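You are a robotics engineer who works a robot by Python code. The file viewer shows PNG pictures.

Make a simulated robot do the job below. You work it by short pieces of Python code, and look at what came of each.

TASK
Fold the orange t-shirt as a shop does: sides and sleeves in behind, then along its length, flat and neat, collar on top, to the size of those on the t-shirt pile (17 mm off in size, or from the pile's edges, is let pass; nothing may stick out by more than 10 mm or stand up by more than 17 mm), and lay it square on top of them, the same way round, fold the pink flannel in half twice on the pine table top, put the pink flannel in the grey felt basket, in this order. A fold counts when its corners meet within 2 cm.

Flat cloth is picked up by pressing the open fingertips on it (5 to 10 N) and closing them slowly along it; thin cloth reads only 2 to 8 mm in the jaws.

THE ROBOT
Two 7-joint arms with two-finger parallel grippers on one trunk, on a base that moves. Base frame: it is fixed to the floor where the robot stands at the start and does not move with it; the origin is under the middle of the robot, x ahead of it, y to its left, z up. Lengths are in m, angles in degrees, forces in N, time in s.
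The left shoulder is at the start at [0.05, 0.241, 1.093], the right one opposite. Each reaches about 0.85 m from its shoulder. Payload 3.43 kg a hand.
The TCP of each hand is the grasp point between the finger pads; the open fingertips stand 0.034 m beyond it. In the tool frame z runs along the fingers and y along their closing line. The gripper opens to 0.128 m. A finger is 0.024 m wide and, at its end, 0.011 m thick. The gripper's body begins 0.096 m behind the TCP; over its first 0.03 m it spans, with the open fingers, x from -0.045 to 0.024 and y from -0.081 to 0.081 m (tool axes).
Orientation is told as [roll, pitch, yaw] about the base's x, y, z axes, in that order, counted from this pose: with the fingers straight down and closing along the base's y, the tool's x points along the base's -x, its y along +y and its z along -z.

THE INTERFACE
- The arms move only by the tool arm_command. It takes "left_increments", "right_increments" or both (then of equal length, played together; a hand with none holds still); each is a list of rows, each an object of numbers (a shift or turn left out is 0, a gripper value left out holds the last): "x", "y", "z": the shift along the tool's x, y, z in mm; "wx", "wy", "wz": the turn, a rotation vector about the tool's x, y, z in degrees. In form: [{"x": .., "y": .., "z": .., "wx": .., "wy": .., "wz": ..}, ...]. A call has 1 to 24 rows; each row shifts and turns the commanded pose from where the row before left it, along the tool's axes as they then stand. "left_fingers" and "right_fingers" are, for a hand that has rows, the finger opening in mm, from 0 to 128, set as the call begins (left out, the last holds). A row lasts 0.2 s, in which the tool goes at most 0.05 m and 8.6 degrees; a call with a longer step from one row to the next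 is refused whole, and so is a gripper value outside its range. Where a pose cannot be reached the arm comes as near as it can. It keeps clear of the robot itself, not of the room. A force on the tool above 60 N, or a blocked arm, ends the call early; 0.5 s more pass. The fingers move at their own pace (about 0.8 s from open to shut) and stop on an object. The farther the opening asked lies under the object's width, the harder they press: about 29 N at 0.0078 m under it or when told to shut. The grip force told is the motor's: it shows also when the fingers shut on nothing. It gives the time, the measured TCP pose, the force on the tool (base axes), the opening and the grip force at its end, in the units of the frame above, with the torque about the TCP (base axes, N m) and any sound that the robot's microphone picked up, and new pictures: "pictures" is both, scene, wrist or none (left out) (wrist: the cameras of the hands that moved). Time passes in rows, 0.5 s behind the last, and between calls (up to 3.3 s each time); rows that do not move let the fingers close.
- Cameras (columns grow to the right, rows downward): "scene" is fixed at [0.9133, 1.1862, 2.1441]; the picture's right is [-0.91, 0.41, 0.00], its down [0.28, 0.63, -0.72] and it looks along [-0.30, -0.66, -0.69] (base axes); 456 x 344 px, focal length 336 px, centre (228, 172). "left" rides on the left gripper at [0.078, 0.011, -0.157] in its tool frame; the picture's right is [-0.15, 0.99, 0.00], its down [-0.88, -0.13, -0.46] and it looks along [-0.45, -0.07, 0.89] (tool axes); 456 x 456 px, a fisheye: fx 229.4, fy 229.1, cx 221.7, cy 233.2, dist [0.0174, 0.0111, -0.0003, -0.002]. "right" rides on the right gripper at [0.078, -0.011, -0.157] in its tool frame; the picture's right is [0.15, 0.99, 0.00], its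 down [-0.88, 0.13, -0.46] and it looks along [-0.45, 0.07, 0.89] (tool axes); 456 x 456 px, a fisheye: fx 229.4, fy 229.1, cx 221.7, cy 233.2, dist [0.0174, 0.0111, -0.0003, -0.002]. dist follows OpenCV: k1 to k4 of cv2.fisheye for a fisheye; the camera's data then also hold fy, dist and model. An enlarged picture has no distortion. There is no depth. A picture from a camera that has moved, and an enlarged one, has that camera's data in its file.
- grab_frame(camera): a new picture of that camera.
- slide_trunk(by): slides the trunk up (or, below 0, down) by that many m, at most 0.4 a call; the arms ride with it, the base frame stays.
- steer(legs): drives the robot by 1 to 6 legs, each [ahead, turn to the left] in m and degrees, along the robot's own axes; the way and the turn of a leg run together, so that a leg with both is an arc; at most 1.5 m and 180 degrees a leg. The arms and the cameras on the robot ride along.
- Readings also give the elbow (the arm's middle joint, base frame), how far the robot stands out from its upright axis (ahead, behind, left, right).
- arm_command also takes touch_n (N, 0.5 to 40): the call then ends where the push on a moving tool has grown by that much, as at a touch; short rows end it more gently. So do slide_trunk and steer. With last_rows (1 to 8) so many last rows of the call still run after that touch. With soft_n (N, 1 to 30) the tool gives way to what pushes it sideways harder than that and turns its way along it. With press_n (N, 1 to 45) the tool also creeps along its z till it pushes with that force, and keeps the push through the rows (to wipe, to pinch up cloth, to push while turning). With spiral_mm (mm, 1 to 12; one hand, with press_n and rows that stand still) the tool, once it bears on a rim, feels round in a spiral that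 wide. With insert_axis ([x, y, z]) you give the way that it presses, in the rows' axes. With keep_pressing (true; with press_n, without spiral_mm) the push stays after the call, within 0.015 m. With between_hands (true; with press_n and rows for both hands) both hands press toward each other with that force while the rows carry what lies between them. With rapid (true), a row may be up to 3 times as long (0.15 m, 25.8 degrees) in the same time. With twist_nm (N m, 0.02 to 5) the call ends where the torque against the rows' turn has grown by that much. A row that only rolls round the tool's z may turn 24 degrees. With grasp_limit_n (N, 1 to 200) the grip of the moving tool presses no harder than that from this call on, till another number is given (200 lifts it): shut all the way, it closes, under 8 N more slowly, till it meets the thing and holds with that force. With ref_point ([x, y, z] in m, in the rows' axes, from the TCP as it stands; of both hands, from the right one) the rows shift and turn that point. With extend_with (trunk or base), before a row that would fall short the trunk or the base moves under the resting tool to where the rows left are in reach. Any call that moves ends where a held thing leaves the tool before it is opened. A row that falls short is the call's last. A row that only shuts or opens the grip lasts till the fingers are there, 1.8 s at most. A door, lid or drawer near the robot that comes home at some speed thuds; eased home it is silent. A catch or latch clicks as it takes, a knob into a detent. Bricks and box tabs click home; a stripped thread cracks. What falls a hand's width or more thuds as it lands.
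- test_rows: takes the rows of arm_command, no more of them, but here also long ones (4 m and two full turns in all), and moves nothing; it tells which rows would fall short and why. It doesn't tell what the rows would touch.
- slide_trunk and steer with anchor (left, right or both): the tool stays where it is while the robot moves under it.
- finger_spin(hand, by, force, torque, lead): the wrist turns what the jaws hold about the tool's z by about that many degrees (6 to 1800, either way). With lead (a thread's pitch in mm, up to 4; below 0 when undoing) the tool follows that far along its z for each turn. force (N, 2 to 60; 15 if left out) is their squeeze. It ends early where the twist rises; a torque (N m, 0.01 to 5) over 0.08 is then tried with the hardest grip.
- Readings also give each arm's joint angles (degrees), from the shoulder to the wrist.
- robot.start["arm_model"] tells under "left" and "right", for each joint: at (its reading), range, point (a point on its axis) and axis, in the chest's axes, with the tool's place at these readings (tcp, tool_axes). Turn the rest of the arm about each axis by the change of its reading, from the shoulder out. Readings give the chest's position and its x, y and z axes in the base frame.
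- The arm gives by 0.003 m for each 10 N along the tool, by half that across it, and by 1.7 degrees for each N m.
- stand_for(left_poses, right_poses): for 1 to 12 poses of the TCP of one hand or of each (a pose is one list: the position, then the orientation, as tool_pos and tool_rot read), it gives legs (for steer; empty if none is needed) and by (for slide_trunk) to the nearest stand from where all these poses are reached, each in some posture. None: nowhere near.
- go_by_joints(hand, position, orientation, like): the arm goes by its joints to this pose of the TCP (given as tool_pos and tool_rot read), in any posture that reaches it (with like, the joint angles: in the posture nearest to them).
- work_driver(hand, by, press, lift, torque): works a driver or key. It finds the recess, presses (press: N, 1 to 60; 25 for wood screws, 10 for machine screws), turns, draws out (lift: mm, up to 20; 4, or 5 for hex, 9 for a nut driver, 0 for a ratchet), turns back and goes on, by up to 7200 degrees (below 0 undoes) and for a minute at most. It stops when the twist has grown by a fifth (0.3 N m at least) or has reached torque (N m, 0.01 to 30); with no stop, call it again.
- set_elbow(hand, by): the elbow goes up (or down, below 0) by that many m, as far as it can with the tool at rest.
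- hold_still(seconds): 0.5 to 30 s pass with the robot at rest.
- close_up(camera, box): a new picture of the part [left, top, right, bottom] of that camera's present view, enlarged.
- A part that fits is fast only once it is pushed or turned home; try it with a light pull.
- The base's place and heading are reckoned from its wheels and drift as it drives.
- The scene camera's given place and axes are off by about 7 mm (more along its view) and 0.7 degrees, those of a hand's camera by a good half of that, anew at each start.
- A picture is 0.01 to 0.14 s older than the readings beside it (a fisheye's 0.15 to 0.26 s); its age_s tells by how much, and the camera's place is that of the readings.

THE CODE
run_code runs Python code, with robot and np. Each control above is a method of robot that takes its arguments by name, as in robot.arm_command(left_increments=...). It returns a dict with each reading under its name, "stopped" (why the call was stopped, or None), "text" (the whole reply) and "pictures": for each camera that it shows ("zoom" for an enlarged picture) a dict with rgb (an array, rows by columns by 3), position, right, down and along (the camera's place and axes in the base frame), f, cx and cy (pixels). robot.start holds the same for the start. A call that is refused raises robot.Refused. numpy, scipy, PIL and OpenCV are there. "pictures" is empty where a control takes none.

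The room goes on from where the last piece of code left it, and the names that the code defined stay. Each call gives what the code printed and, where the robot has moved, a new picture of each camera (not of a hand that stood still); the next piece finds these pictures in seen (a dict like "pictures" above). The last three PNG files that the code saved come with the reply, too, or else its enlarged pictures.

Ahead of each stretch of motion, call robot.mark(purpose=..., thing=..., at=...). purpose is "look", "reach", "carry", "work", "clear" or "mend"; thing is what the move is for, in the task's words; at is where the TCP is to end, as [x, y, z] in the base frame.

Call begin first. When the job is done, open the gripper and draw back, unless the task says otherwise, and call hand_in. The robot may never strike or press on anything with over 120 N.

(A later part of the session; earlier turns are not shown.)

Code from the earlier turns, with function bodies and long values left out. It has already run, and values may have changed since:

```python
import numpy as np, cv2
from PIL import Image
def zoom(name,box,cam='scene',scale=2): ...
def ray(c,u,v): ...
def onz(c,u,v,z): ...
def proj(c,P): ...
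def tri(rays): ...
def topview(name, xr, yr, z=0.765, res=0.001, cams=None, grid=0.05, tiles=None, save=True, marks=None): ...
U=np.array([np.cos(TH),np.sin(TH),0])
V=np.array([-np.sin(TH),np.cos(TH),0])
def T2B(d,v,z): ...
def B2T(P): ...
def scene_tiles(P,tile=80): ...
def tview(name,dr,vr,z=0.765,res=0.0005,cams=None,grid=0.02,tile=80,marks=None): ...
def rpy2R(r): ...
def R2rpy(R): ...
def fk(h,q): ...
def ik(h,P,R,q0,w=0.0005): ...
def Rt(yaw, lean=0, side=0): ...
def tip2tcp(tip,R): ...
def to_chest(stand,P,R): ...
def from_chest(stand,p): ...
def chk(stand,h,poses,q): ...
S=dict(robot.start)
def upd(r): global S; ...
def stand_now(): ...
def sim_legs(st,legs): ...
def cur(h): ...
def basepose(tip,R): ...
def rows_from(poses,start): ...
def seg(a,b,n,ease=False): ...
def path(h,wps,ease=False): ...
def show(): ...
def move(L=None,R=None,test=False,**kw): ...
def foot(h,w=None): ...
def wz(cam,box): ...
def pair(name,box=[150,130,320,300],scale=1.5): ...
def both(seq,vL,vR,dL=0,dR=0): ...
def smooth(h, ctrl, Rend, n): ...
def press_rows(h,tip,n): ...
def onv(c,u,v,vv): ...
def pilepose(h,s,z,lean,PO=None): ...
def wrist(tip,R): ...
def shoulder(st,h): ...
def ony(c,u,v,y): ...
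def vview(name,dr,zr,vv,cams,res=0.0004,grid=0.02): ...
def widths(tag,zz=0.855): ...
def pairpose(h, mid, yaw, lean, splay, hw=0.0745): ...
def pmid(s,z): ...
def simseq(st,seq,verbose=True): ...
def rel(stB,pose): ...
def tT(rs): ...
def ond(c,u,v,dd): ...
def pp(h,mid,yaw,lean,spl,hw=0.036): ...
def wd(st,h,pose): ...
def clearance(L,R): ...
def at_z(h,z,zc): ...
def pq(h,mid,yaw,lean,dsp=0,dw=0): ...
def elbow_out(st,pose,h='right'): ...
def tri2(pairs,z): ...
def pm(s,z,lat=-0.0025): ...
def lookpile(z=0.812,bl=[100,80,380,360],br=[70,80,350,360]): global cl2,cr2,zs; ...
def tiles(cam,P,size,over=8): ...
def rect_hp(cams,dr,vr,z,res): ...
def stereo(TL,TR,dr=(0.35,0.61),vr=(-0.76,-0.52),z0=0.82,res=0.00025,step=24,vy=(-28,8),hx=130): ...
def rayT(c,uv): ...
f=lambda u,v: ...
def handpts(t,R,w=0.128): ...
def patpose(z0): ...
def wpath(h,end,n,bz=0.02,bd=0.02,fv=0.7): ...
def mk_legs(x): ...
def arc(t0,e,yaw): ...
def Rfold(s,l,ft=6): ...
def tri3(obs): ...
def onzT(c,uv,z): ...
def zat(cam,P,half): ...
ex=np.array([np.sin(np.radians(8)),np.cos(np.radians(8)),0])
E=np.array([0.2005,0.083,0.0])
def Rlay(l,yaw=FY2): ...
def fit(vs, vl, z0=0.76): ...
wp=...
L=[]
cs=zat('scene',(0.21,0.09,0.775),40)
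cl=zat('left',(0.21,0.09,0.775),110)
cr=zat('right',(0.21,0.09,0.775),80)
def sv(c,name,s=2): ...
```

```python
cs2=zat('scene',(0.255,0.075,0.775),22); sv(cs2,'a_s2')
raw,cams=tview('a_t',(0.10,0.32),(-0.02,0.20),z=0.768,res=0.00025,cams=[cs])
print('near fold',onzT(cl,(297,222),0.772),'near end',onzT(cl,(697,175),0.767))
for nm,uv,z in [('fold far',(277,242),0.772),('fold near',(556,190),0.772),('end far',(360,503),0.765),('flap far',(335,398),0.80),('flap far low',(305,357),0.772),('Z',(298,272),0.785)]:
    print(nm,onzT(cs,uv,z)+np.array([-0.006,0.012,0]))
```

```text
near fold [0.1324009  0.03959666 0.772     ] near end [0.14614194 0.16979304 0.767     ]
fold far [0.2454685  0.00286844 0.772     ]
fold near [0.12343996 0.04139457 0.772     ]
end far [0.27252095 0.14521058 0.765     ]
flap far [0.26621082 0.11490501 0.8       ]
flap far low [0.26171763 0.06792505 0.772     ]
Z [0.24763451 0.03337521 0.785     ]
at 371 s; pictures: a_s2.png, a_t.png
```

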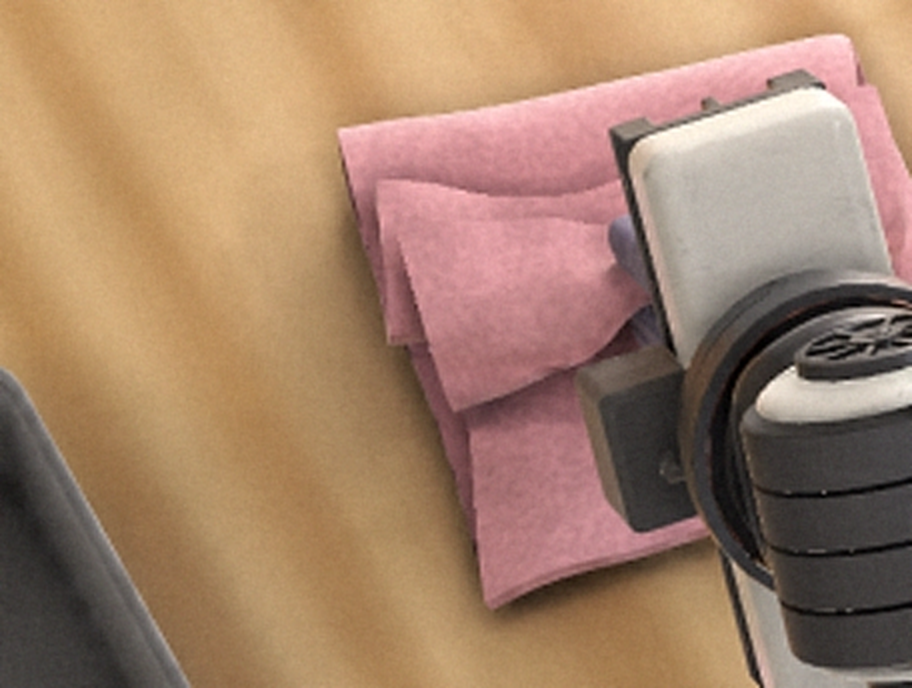

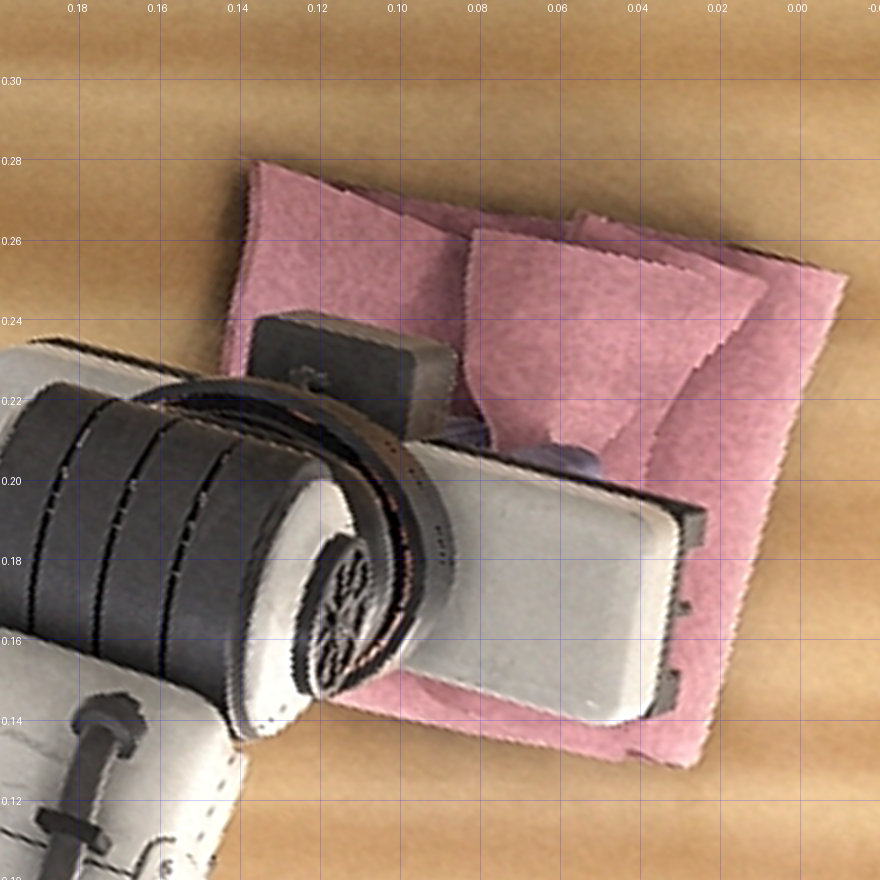

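```python
tip=np.array([0.192,-0.035,0.885]); Rr=Rt(82,0,6)
Rr_path=path('right',[(tip,Rr,6)],ease=True)
print(clearance([cur('left')]*6,Rr_path))
robot.mark(purpose='reach',thing='pink flannel',at=basepose(tip,Rr)[0])
r=move(None,Rr_path,right_fingers=110)
cr=zat('right',(0.205,0.07,0.775),85); sv(cr,'a_r')
raw,cams=tview('a_tr',(0.10,0.32),(-0.02,0.20),z=0.770,res=0.00025,cams=[cr])
```

```text
[0.199, 0.175, 0.146, 0.117, 0.094, 0.079]
["right joints allow a turn about the tool's z of: [190.0, -160.0]", 'stops so far: 1']
left tip [0.2028 0.0984 0.788 ] rpy [-49.9  -0.1  -7.4] w 0.0097 gf 23.9 F [-2.0, -0.7, 2.2] q [57.2, 19.4, -73.1, 55.9, 113.3, -67.2, 1.7] elb [-0.038  0.416  1.039]
right tip [ 0.1908 -0.035   0.8857] rpy [ 0.8 -5.8 82.1] w 0.11 gf 0.2 F [0.2, 0.3, 0.1] q [70.7, 40.4, -72.6, 102.5, 78.9, -92.1, -14.0] elb [ 0.061 -0.331  1.12 ]
stand [-0.287  0.044  8.9    1.196] clock 372.8
at 373 s; pictures: scene, right, a_r.png, a_tr.png
```

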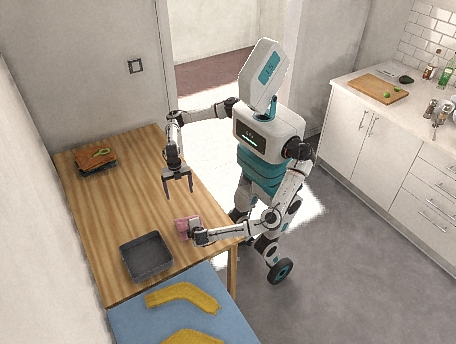

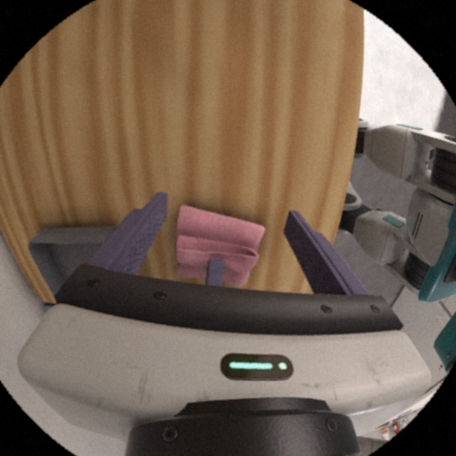

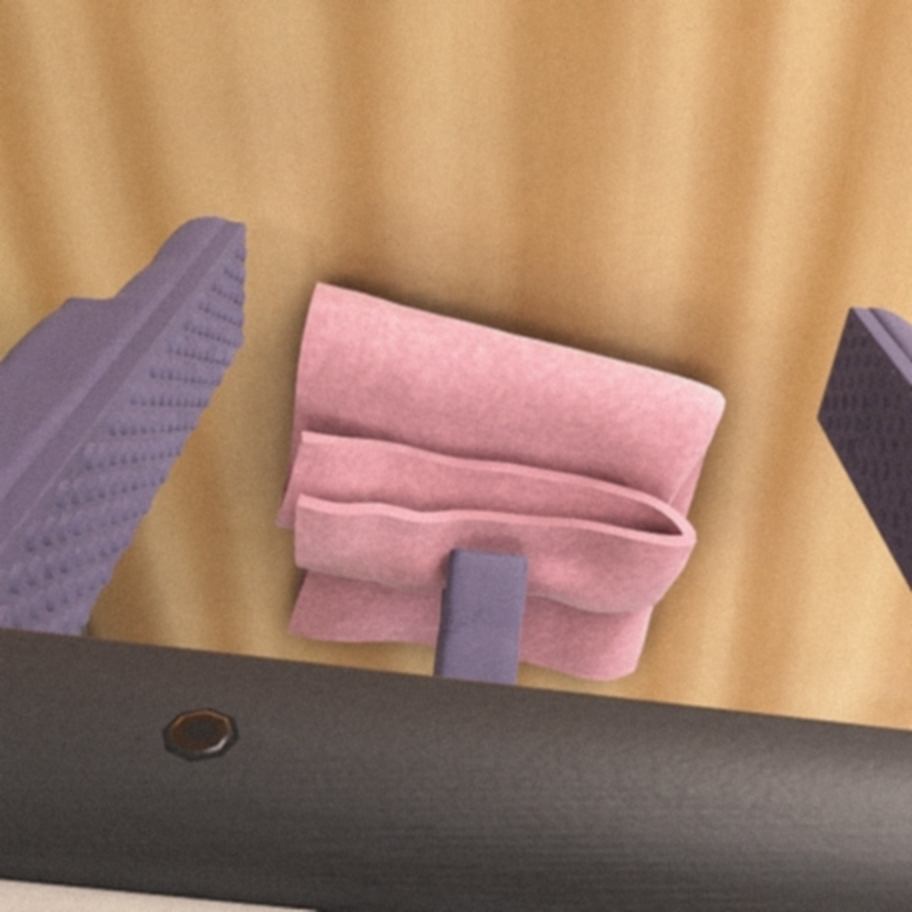

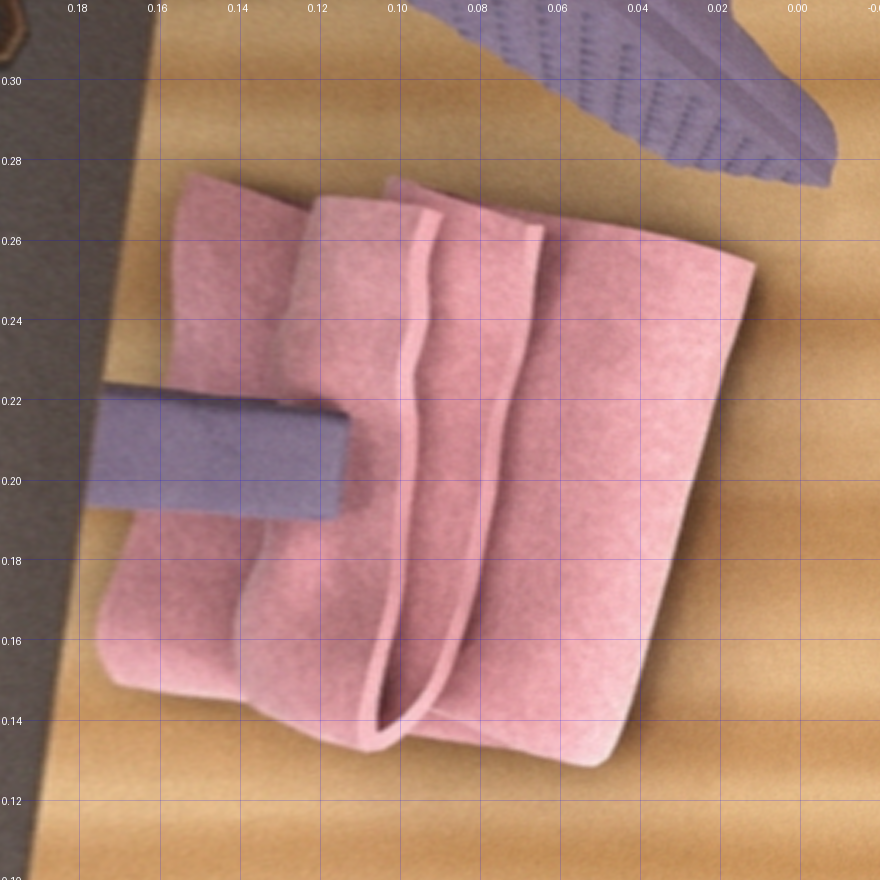

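```python
def shifted(c,off):
    c=dict(c); c['position']=np.array(c['position'])+off[0]*U+off[1]*V; return c
cs2o=shifted(cs2,(-0.006,0.012))
def res3(obs):
    P=tri3(obs); e=[]
    for c,uv in obs:
        o,u=rayT(c,(uv[0]/2,uv[1]/2)); w=P-o; e.append(np.linalg.norm(w-u*(w@u)))
    return np.round(P,4),np.round(e,4)
for nm,a,b in [('cornerA',(303,433),(380,180)),('cornerB',(300,495),(400,240)),('bendB',(297,566),(455,410)),('bendA',(278,523),(388,343)),('foldfar',(318,283),(340,130)),('endfar',(290,633),(490,608)),('foldnear',(722,397),(848,38))]:
    print(nm,res3([(cr,a),(cs2o,b)]))
print('foldnear L/R',res3([(cr,(722,397)),(cl,(298,222))]))
print('endnear L/R',res3([(cr,(634,672)),(cl,(697,176))]))
print('flapnear L/R',res3([(cr,(694,537)),(cl,(299,238))]))
print('bendnear L/R',res3([(cr,(652,606)),(cl,(465,247))]))
print(onzT(cr,(290,633),0.766),onzT(cr,(634,672),0.767))
```

```text
cornerA (array([0.2534, 0.0448, 0.8012]), array([0.0031, 0.0031]))
cornerB (array([0.2567, 0.0655, 0.8031]), array([0.0024, 0.0024]))
bendB (array([0.2636, 0.1064, 0.7877]), array([0.0028, 0.0028]))
bendA (array([0.2684, 0.0843, 0.7924]), array([0.0011, 0.0011]))
foldfar (array([0.2495, 0.008 , 0.7785]), array([0.0028, 0.0028]))
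endfar (array([0.2752, 0.1512, 0.7717]), array([0.0007, 0.0007]))
foldnear (array([0.128 , 0.0467, 0.7761]), array([0.003, 0.003]))
foldnear L/R (array([0.1319, 0.0462, 0.7758]), array([0.0009, 0.0009]))
endnear L/R (array([0.1477, 0.1717, 0.7696]), array([0.0014, 0.0014]))
flapnear L/R (array([0.1388, 0.0834, 0.7986]), array([0.0003, 0.0003]))
bendnear L/R (array([0.1482, 0.125 , 0.7845]), array([0.0007, 0.0007]))
[0.27738127 0.15648443 0.766     ] [0.14865828 0.17441806 0.767     ]
at 373 s; pictures: none, as the robot has not moved
```

```python
t0=cur('left')[0]; e=np.array(ex); Rl=Rlay(50)
def Pt(s,z): 
    p=np.array(E)+e*s; p[2]=z; return p
Lp=path('left',[(Pt(0.017,0.793),Rl,1),(Pt(0.019,0.7955),Rl,1),(Pt(0.022,0.7955),Rlay(49),1),(Pt(0.085,0.793),Rlay(42),7),(Pt(0.118,0.805),Rlay(42),3)])
move(Lp,None,test=True)
robot.mark(purpose='clear',thing='pink flannel',at=basepose(*Lp[-1])[0])
r=move(Lp,None,left_fingers=38)
cr=zat('right',(0.205,0.08,0.775),70); sv(cr,'a_r')
cl=zat('left',(0.21,0.11,0.775),110); sv(cl,'a_l')
cs=zat('scene',(0.22,0.09,0.775),28); sv(cs,'a_s')
```

```text
every row is in reach
["left joints allow a turn about the tool's z of: [170.0, -190.0]", 'stops so far: 1']
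left tip [0.2168 0.1998 0.8053] rpy [-42.3   0.1  -6.8] w 0.0378 gf 0.0 F [-1.6, 0.0, 1.0] q [62.5, 27.4, -74.0, 56.2, 111.6, -74.0, 1.1] elb [-0.045  0.456  1.07 ]
right tip [ 0.1906 -0.0351  0.8851] rpy [ 0.8 -5.9 82.2] w 0.11 gf 0.0 F [0.7, -0.6, -0.9] q [70.5, 40.6, -72.6, 102.7, 78.8, -91.9, -14.1] elb [ 0.06  -0.332  1.119]
stand [-0.287  0.044  8.9    1.196] clock 375.9
at 376 s; pictures: scene, left, a_r.png, a_l.png, a_s.png
```

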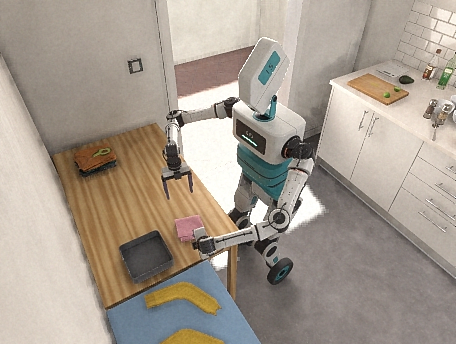

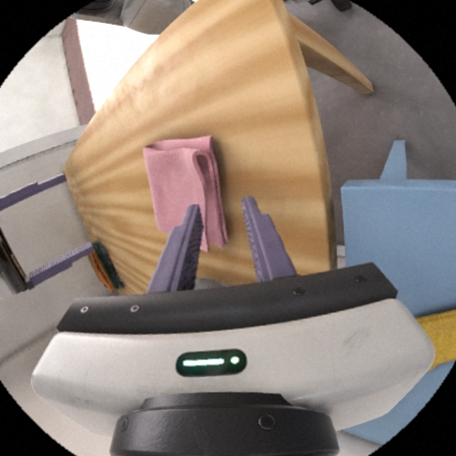

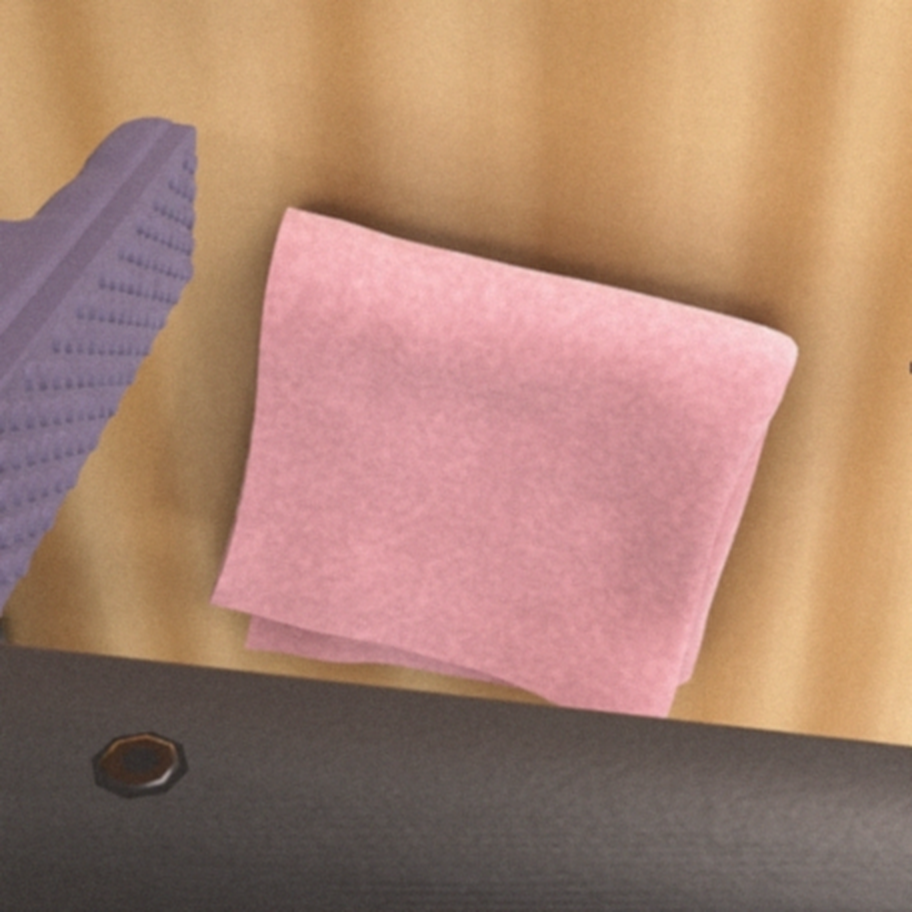

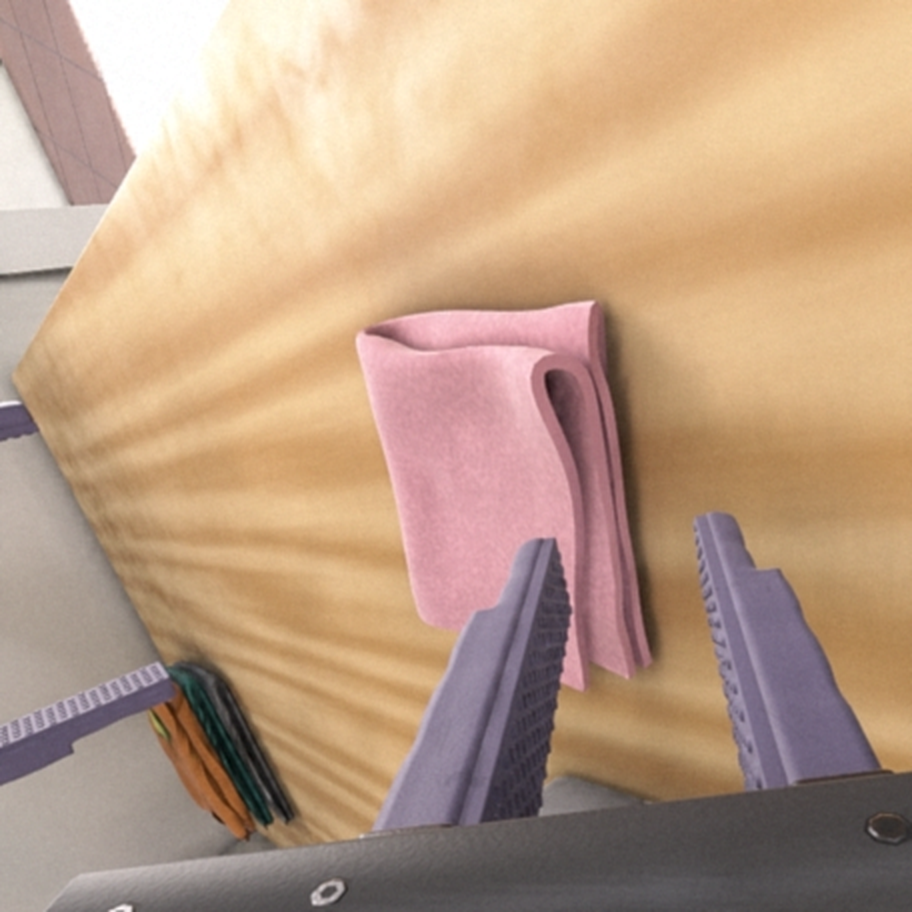

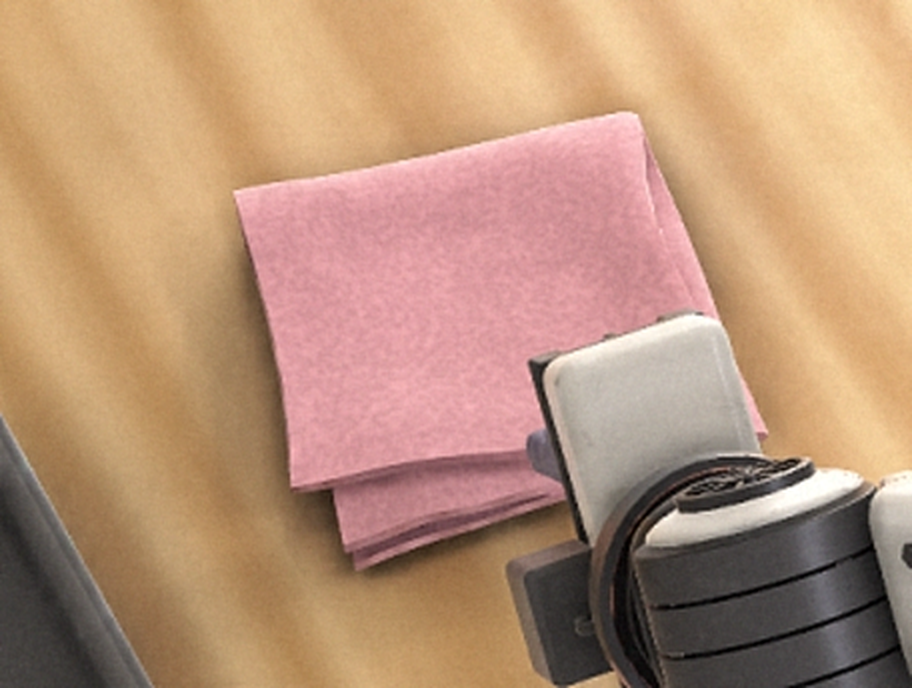

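```python
Pc=(0.275,0.14,0.772)
cr3=zat('right',Pc,24); sv(cr3,'a_r')
cl3=zat('left',Pc,24); sv(cl3,'a_l')
cs3=zat('scene',Pc,12); sv(cs3,'a_s')
```

```text
at 376 s; pictures: a_r.png, a_l.png, a_s.png
```

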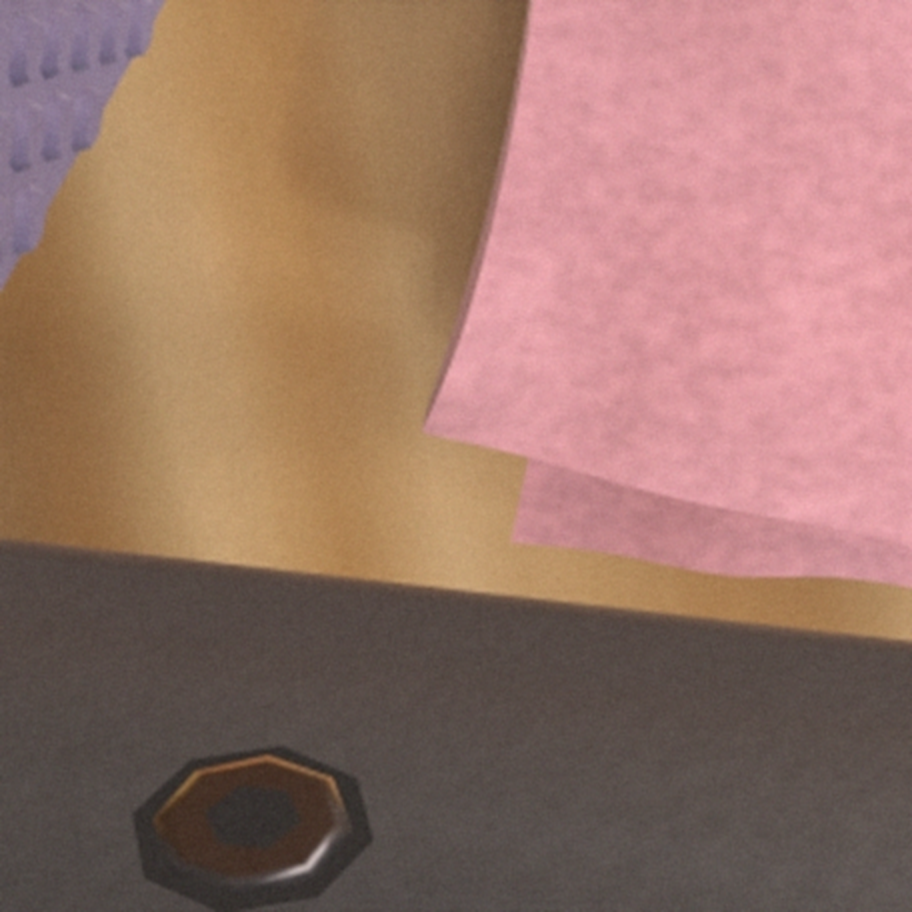

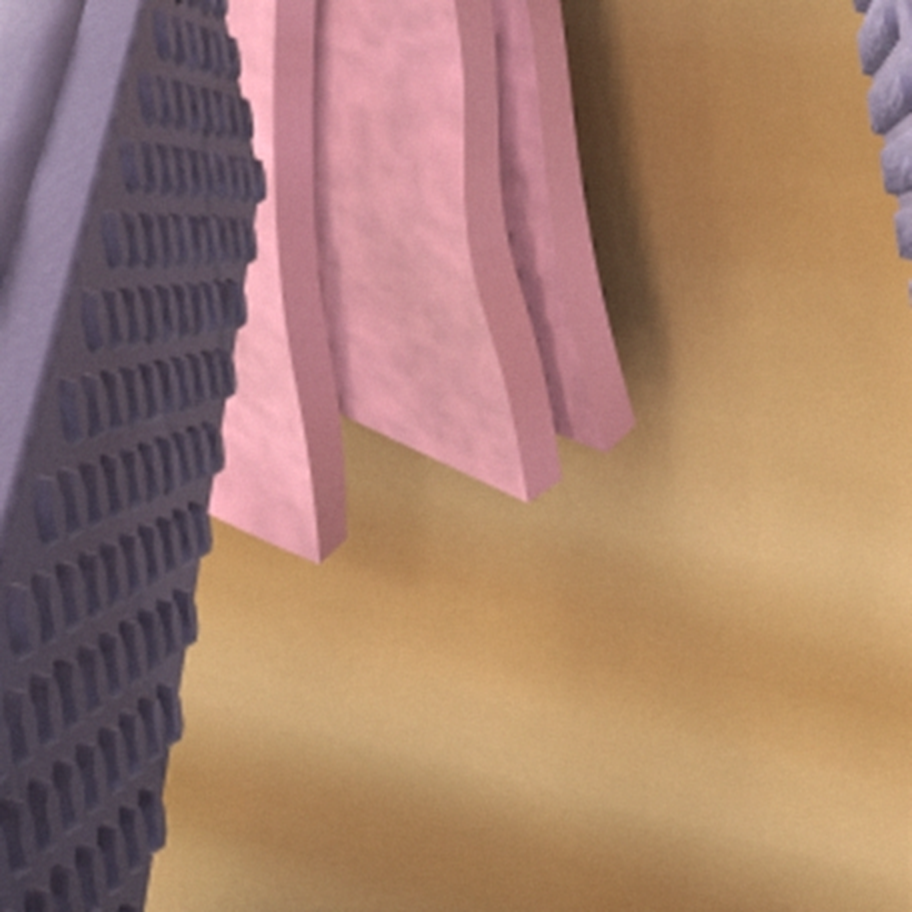

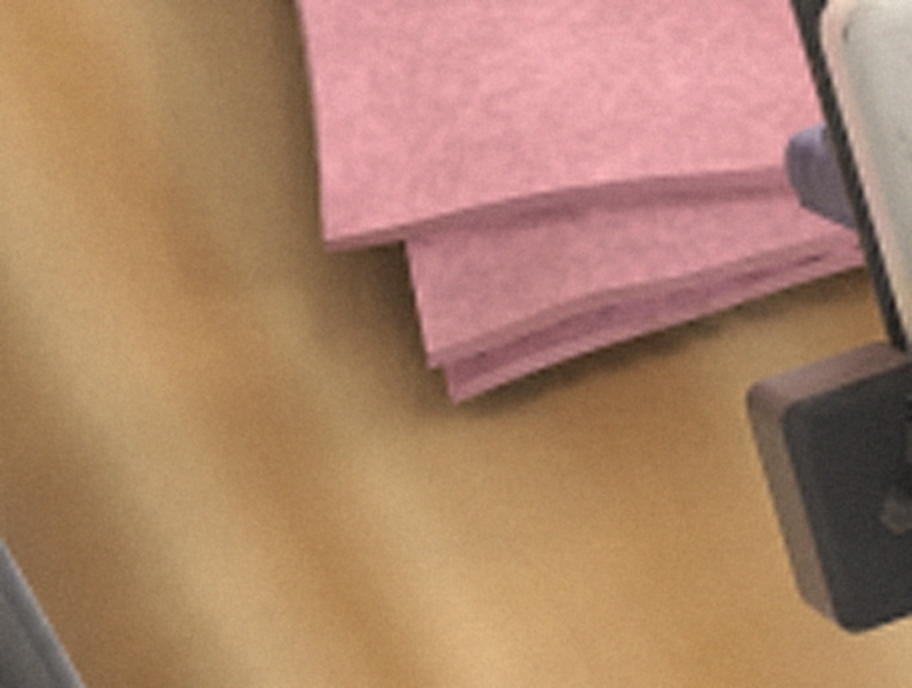

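```python
cs3o=shifted(cs3,(-0.006,0.012))
A=res3([(cl3,(320,562)),(cr3,(425,432))]); B=res3([(cl3,(527,500)),(cr3,(514,541))])
print('A',A,res3([(cl3,(320,562)),(cs3o,(325,241))]),res3([(cr3,(425,432)),(cs3o,(325,241))]))
print('B',B,res3([(cl3,(527,500)),(cs3o,(430,355))]),res3([(cr3,(514,541)),(cs3o,(430,355))]))
for z in (0.760,0.763,0.766): print(z,onzT(cl3,(636,424),z),onzT(cl3,(607,453),z+0.0035),onzT(cs3o,(456,402),z))
c4=zat('left',(0.22,0.16,0.772),30); sv(c4,'a_l')
c5=zat('left',(0.16,0.16,0.772),30); sv(c5,'a_l2')
```

```text
A (array([0.2825, 0.128 , 0.7817]), array([0.0005, 0.0005])) (array([0.2818, 0.1268, 0.782 ]), array([0.0012, 0.0012])) (array([0.2819, 0.1266, 0.7837]), array([0.0005, 0.0005]))
B (array([0.2757, 0.1502, 0.7761]), array([0.0005, 0.0005])) (array([0.2753, 0.1491, 0.7758]), array([0.0006, 0.0006])) (array([0.2756, 0.1494, 0.7773]), array([0.0003, 0.0003]))
0.76 [0.27659596 0.14790775 0.76      ] [0.27770054 0.14729186 0.7635    ] [0.2718539  0.14746229 0.76      ]
0.763 [0.27458174 0.15116331 0.763     ] [0.27562751 0.15062257 0.7665    ] [0.27250574 0.1494833  0.763     ]
0.766 [0.27256752 0.15441886 0.766     ] [0.27355448 0.15395328 0.7695    ] [0.27315758 0.15150431 0.766     ]
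at 376 s; pictures: a_l.png, a_l2.png
```

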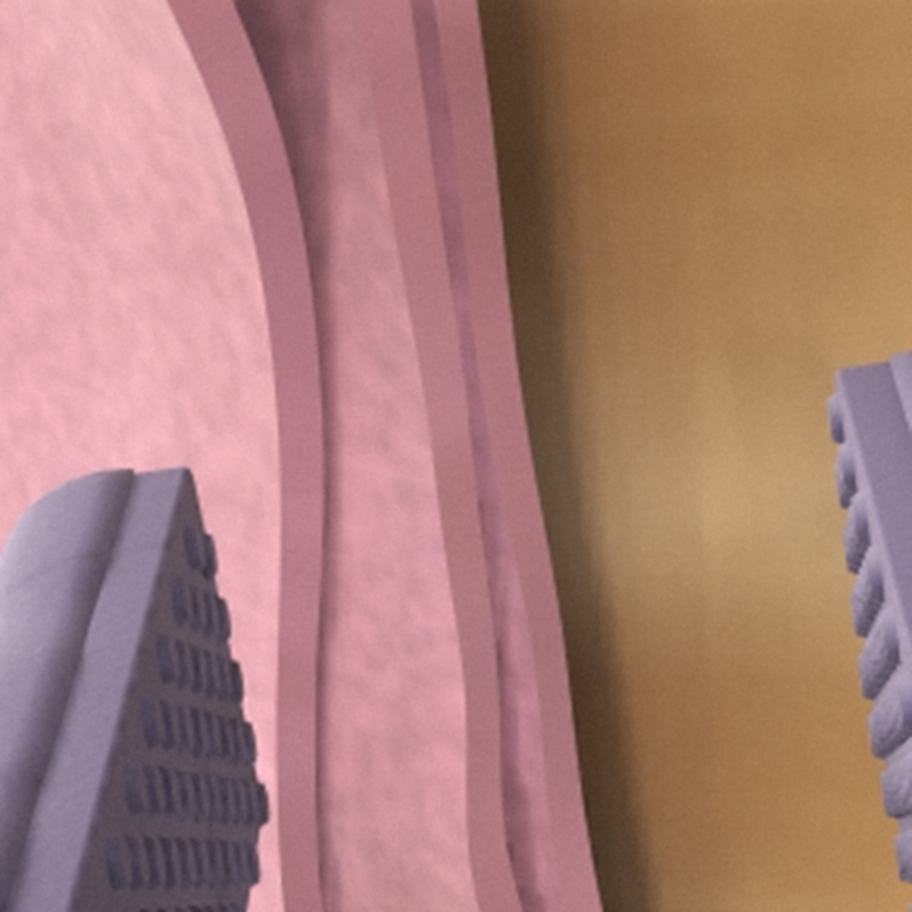

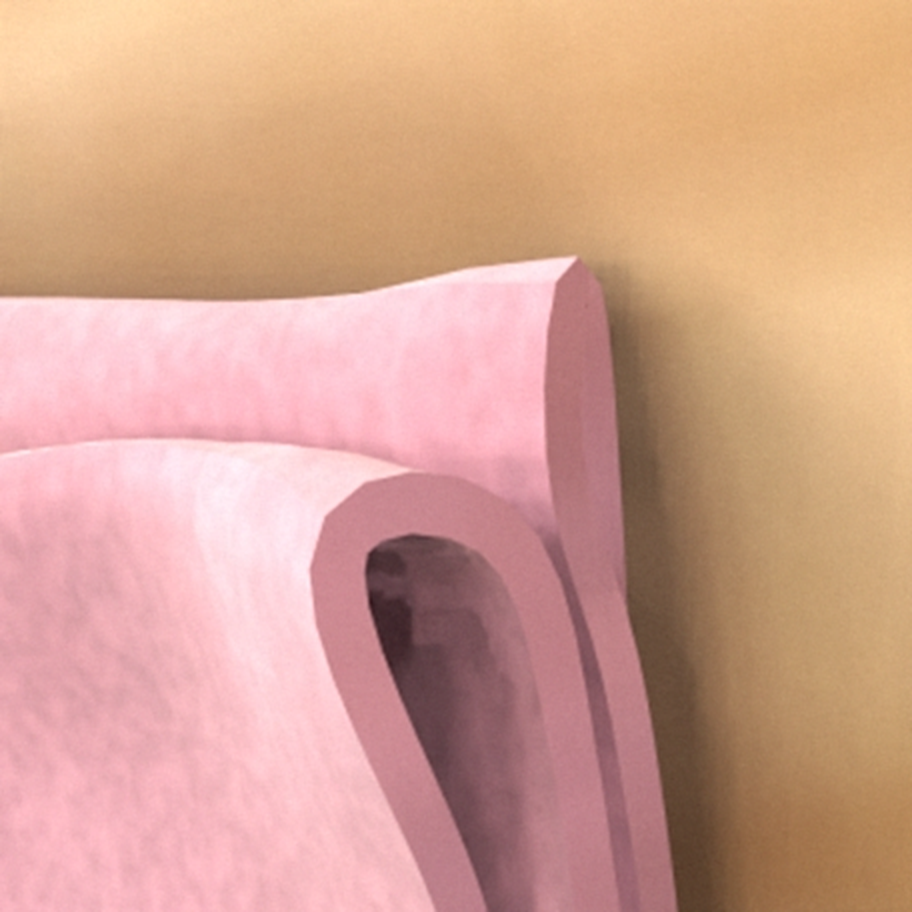

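```python
print('A edge R',[np.round(onzT(cr3,uv,0.782),4) for uv in [(425,432),(528,458),(700,505),(910,540)]])
print('B edge R',[np.round(onzT(cr3,uv,0.7755),4) for uv in [(514,541),(640,558),(750,577),(910,585)]])
print('A far edge R',[np.round(onzT(cr3,uv,0.782),4) for uv in [(470,320),(510,150),(530,0)]], 'Bfar',np.round(onzT(cr3,(528,460),0.7755),4))
print('B edge L',[np.round(onzT(cl3,uv,0.7745),4) for uv in [(527,500),(500,350),(470,240),(462,50)]])
print('C edge L',[np.round(onzT(cl3,uv,0.768),4) for uv in [(607,453),(570,300),(545,150),(532,0)]])
print('A edge L',[np.round(onzT(cl3,uv,0.781),4) for uv in [(320,562),(305,400),(280,280),(277,20)]])
print('tube', np.round(onzT(c5,(415,473),0.783),4), np.round(onzT(c5,(578,260),0.767),4))
st=stand_now()
for ψ in (-5,0,5):
    print(wd(st,'left',(np.array([0.258,0.138,0.768]),Rlay(17,ψ))))
raw,cams=tview('a_tr',(0.12,0.30),(0.0,0.18),z=0.779,res=0.0002,cams=[cr])
```

```text
A edge R [array([0.2829, 0.1281, 0.782 ]), array([0.2717, 0.1319, 0.782 ]), array([0.2528, 0.1388, 0.782 ]), array([0.2291, 0.144 , 0.782 ])]
B edge R [array([0.2764, 0.1511, 0.7755]), array([0.2618, 0.1537, 0.7755]), array([0.249 , 0.1566, 0.7755]), array([0.2301, 0.1577, 0.7755])]
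A far edge R [array([0.2761, 0.1116, 0.782 ]), array([0.2693, 0.088 , 0.782 ]), array([0.2652, 0.0685, 0.782 ])] Bfar [0.2735 0.1382 0.7755]
B edge L [array([0.2762, 0.1485, 0.7745]), array([0.2621, 0.15  , 0.7745]), array([0.2523, 0.1499, 0.7745]), array([0.2356, 0.1547, 0.7745])]
C edge L [array([0.2746, 0.1523, 0.768 ]), array([0.2604, 0.1525, 0.768 ]), array([0.2469, 0.154 , 0.768 ]), array([0.234 , 0.1568, 0.768 ])]
A edge L [array([0.2825, 0.1273, 0.781 ]), array([0.2661, 0.1316, 0.781 ]), array([0.2547, 0.1329, 0.781 ]), array([0.2312, 0.1418, 0.781 ])]
tube [0.157  0.1646 0.783 ] [0.1455 0.1703 0.767 ]
0.5711258571590471
0.5645837508988945
0.5581284134725036
at 376 s; pictures: a_tr.png
```

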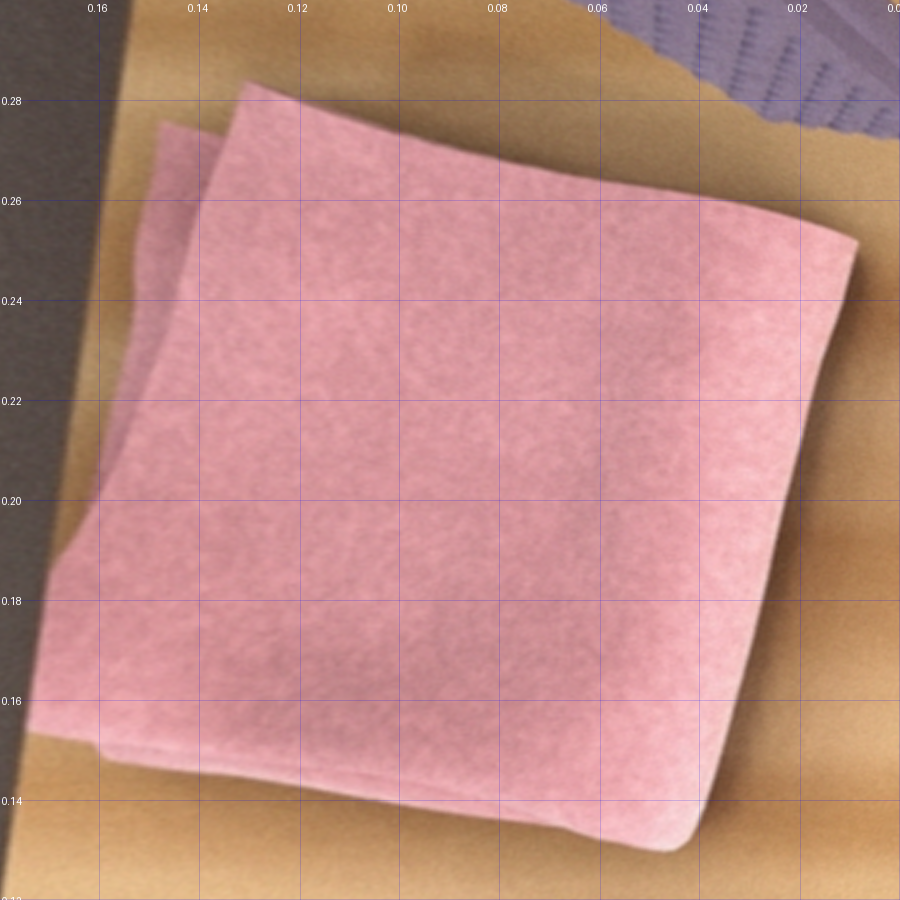

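```python
def fence_pose(d,v2,z2,w,l,yaw=0):
    R=Rlay(l,yaw); y=R[:,1]*np.sign(R[1,1]); return np.array([d,v2,z2])+y*w/2,R
def pads(h='left'):
    t,R=cur(h); w=S[h+'_gripper_width']; y=R[:,1]*np.sign(R[1,1]); return np.round(t-y*w/2,4),np.round(t+y*w/2,4)
tp,Rp=fence_pose(0.261,0.1235,0.7865,0.036,17)
Lp=smooth('left',[(0.245,0.16,0.812),(0.261,0.142,0.806),tp],Rp,9)
for t,R in Lp:
    y=R[:,1]*np.sign(R[1,1]); print(np.round(t-y*0.018,3),np.round(t+y*0.018,3))
print(clearance(Lp,[cur('right')]*len(Lp)))
move(Lp,None,test=True)
```

```text
[0.221 0.178 0.818] [0.224 0.205 0.795]
[0.229 0.167 0.818] [0.231 0.196 0.797]
[0.237 0.155 0.818] [0.239 0.185 0.798]
[0.245 0.144 0.815] [0.247 0.176 0.798]
[0.252 0.136 0.811] [0.253 0.168 0.796]
[0.257 0.129 0.804] [0.257 0.163 0.792]
[0.26  0.126 0.798] [0.26  0.16  0.787]
[0.261 0.124 0.791] [0.261 0.158 0.781]
[0.261 0.123 0.786] [0.261 0.158 0.776]
[0.157, 0.146, 0.134, 0.124, 0.118, 0.114, 0.112, 0.112, 0.113]
every row is in reach
at 376 s; pictures: scene
```

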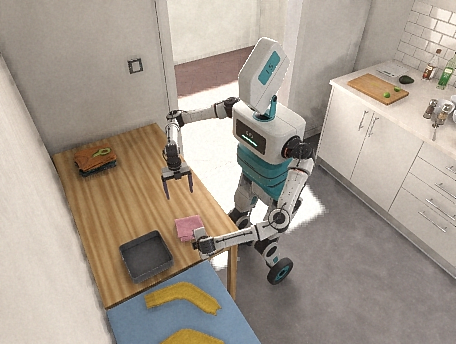

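```python
robot.mark(purpose='mend',thing='pink flannel',at=basepose(*fence_pose(0.261,0.1235,0.774,0.036,17))[0])
r=move(Lp,None,left_fingers=34.5)
print(pads())
cl=zat('left',(0.262,0.14,0.775),45); sv(cl,'a_l')
cr=zat('right',(0.26,0.13,0.775),30); sv(cr,'a_r')
cs=zat('scene',(0.26,0.13,0.775),16); sv(cs,'a_s')
print(robot.hold_still(seconds=0.5)['left_contact_force'])
```

```text
["left joints allow a turn about the tool's z of: [200.0, -140.0]", 'stops so far: 1']
left tip [0.261  0.1404 0.7807] rpy [-17.    0.1  -0.2] w 0.0347 gf 0.0 F [-0.8, 0.0, 1.1] q [72.6, 9.6, -88.8, 52.1, 92.3, -69.2, 30.3] elb [0.01  0.37  1.104]
right tip [ 0.1907 -0.035   0.8851] rpy [ 0.8 -5.9 82.2] w 0.11 gf 0.1 F [0.0, -0.1, -0.3] q [70.6, 40.6, -72.6, 102.7, 78.8, -91.9, -14.1] elb [ 0.06  -0.332  1.119]
stand [-0.287  0.044  8.9    1.196] clock 378.2
(array([0.2609, 0.1239, 0.7858]), array([0.261 , 0.157 , 0.7756]))
[-0.8, 0.1, 1.1]
at 379 s; pictures: scene, left, a_l.png, a_r.png, a_s.png
```

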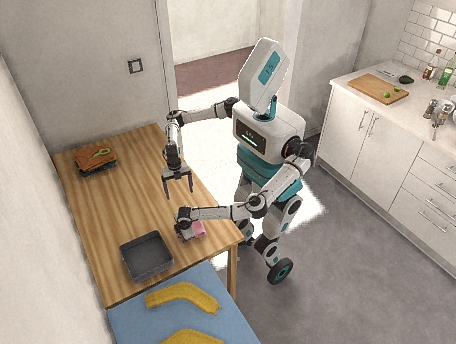

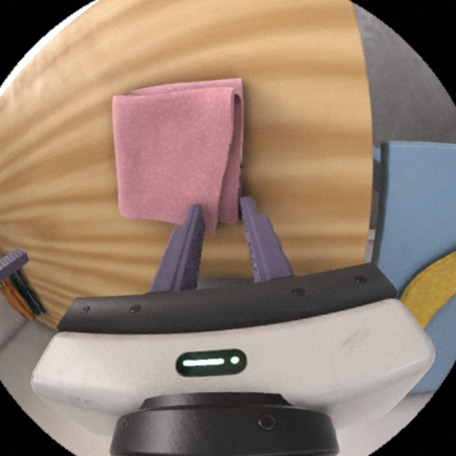

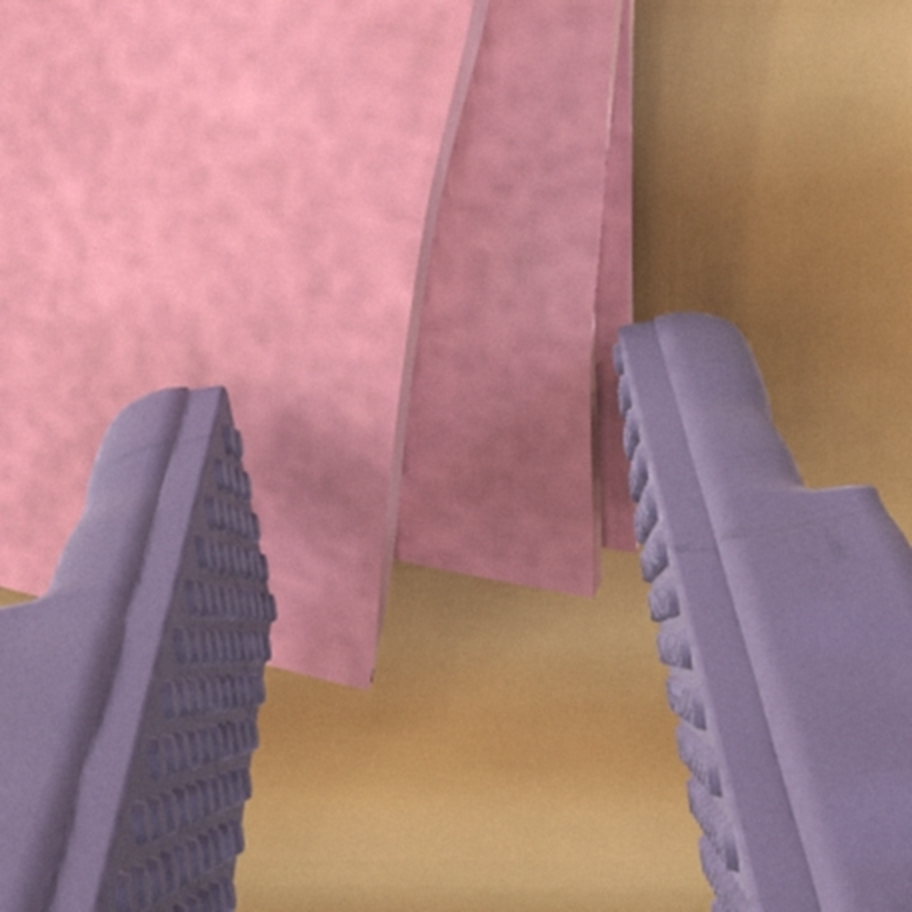

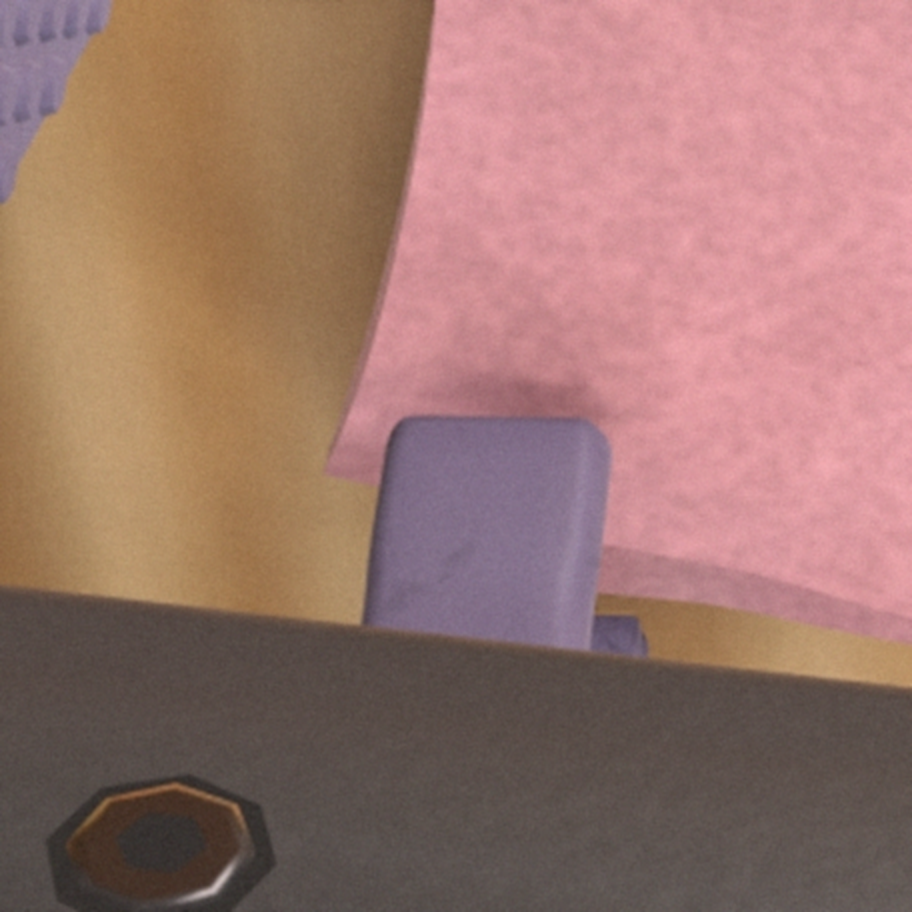

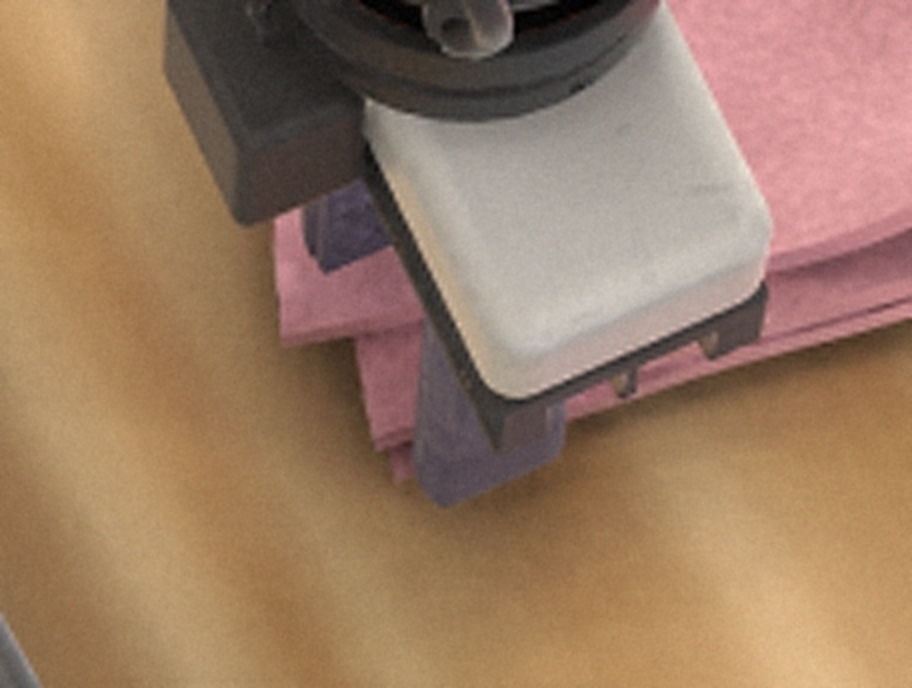

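```python
tp,Rp=fence_pose(0.261,0.1243,0.7742,0.0347,17)
r=move(path('left',[(tp,Rp,4),(tp,Rp,2)]),None)
print(pads())
cl=zat('left',(0.262,0.14,0.770),45); sv(cl,'a_l')
cs=zat('scene',(0.26,0.13,0.775),16); sv(cs,'a_s')
```

```text
["left joints allow a turn about the tool's z of: [200.0, -140.0]", 'stops so far: 1']
left tip [0.2611 0.1405 0.7697] rpy [-16.9  -0.6  -0.1] w 0.0347 gf 0.1 F [-0.8, 0.4, 4.6] q [71.5, 9.5, -89.0, 51.9, 91.4, -67.7, 30.1] elb [0.008 0.369 1.099]
right tip [ 0.1906 -0.0351  0.8851] rpy [ 0.8 -5.9 82.2] w 0.11 gf 0.1 F [0.0, -0.2, -0.2] q [70.6, 40.6, -72.6, 102.7, 78.8, -91.9, -14.1] elb [ 0.06  -0.332  1.119]
stand [-0.287  0.044  8.9    1.196] clock 379.9
(array([0.261 , 0.1239, 0.7747]), array([0.2612, 0.1571, 0.7646]))
at 380 s; pictures: scene, left, a_l.png, a_s.png
```

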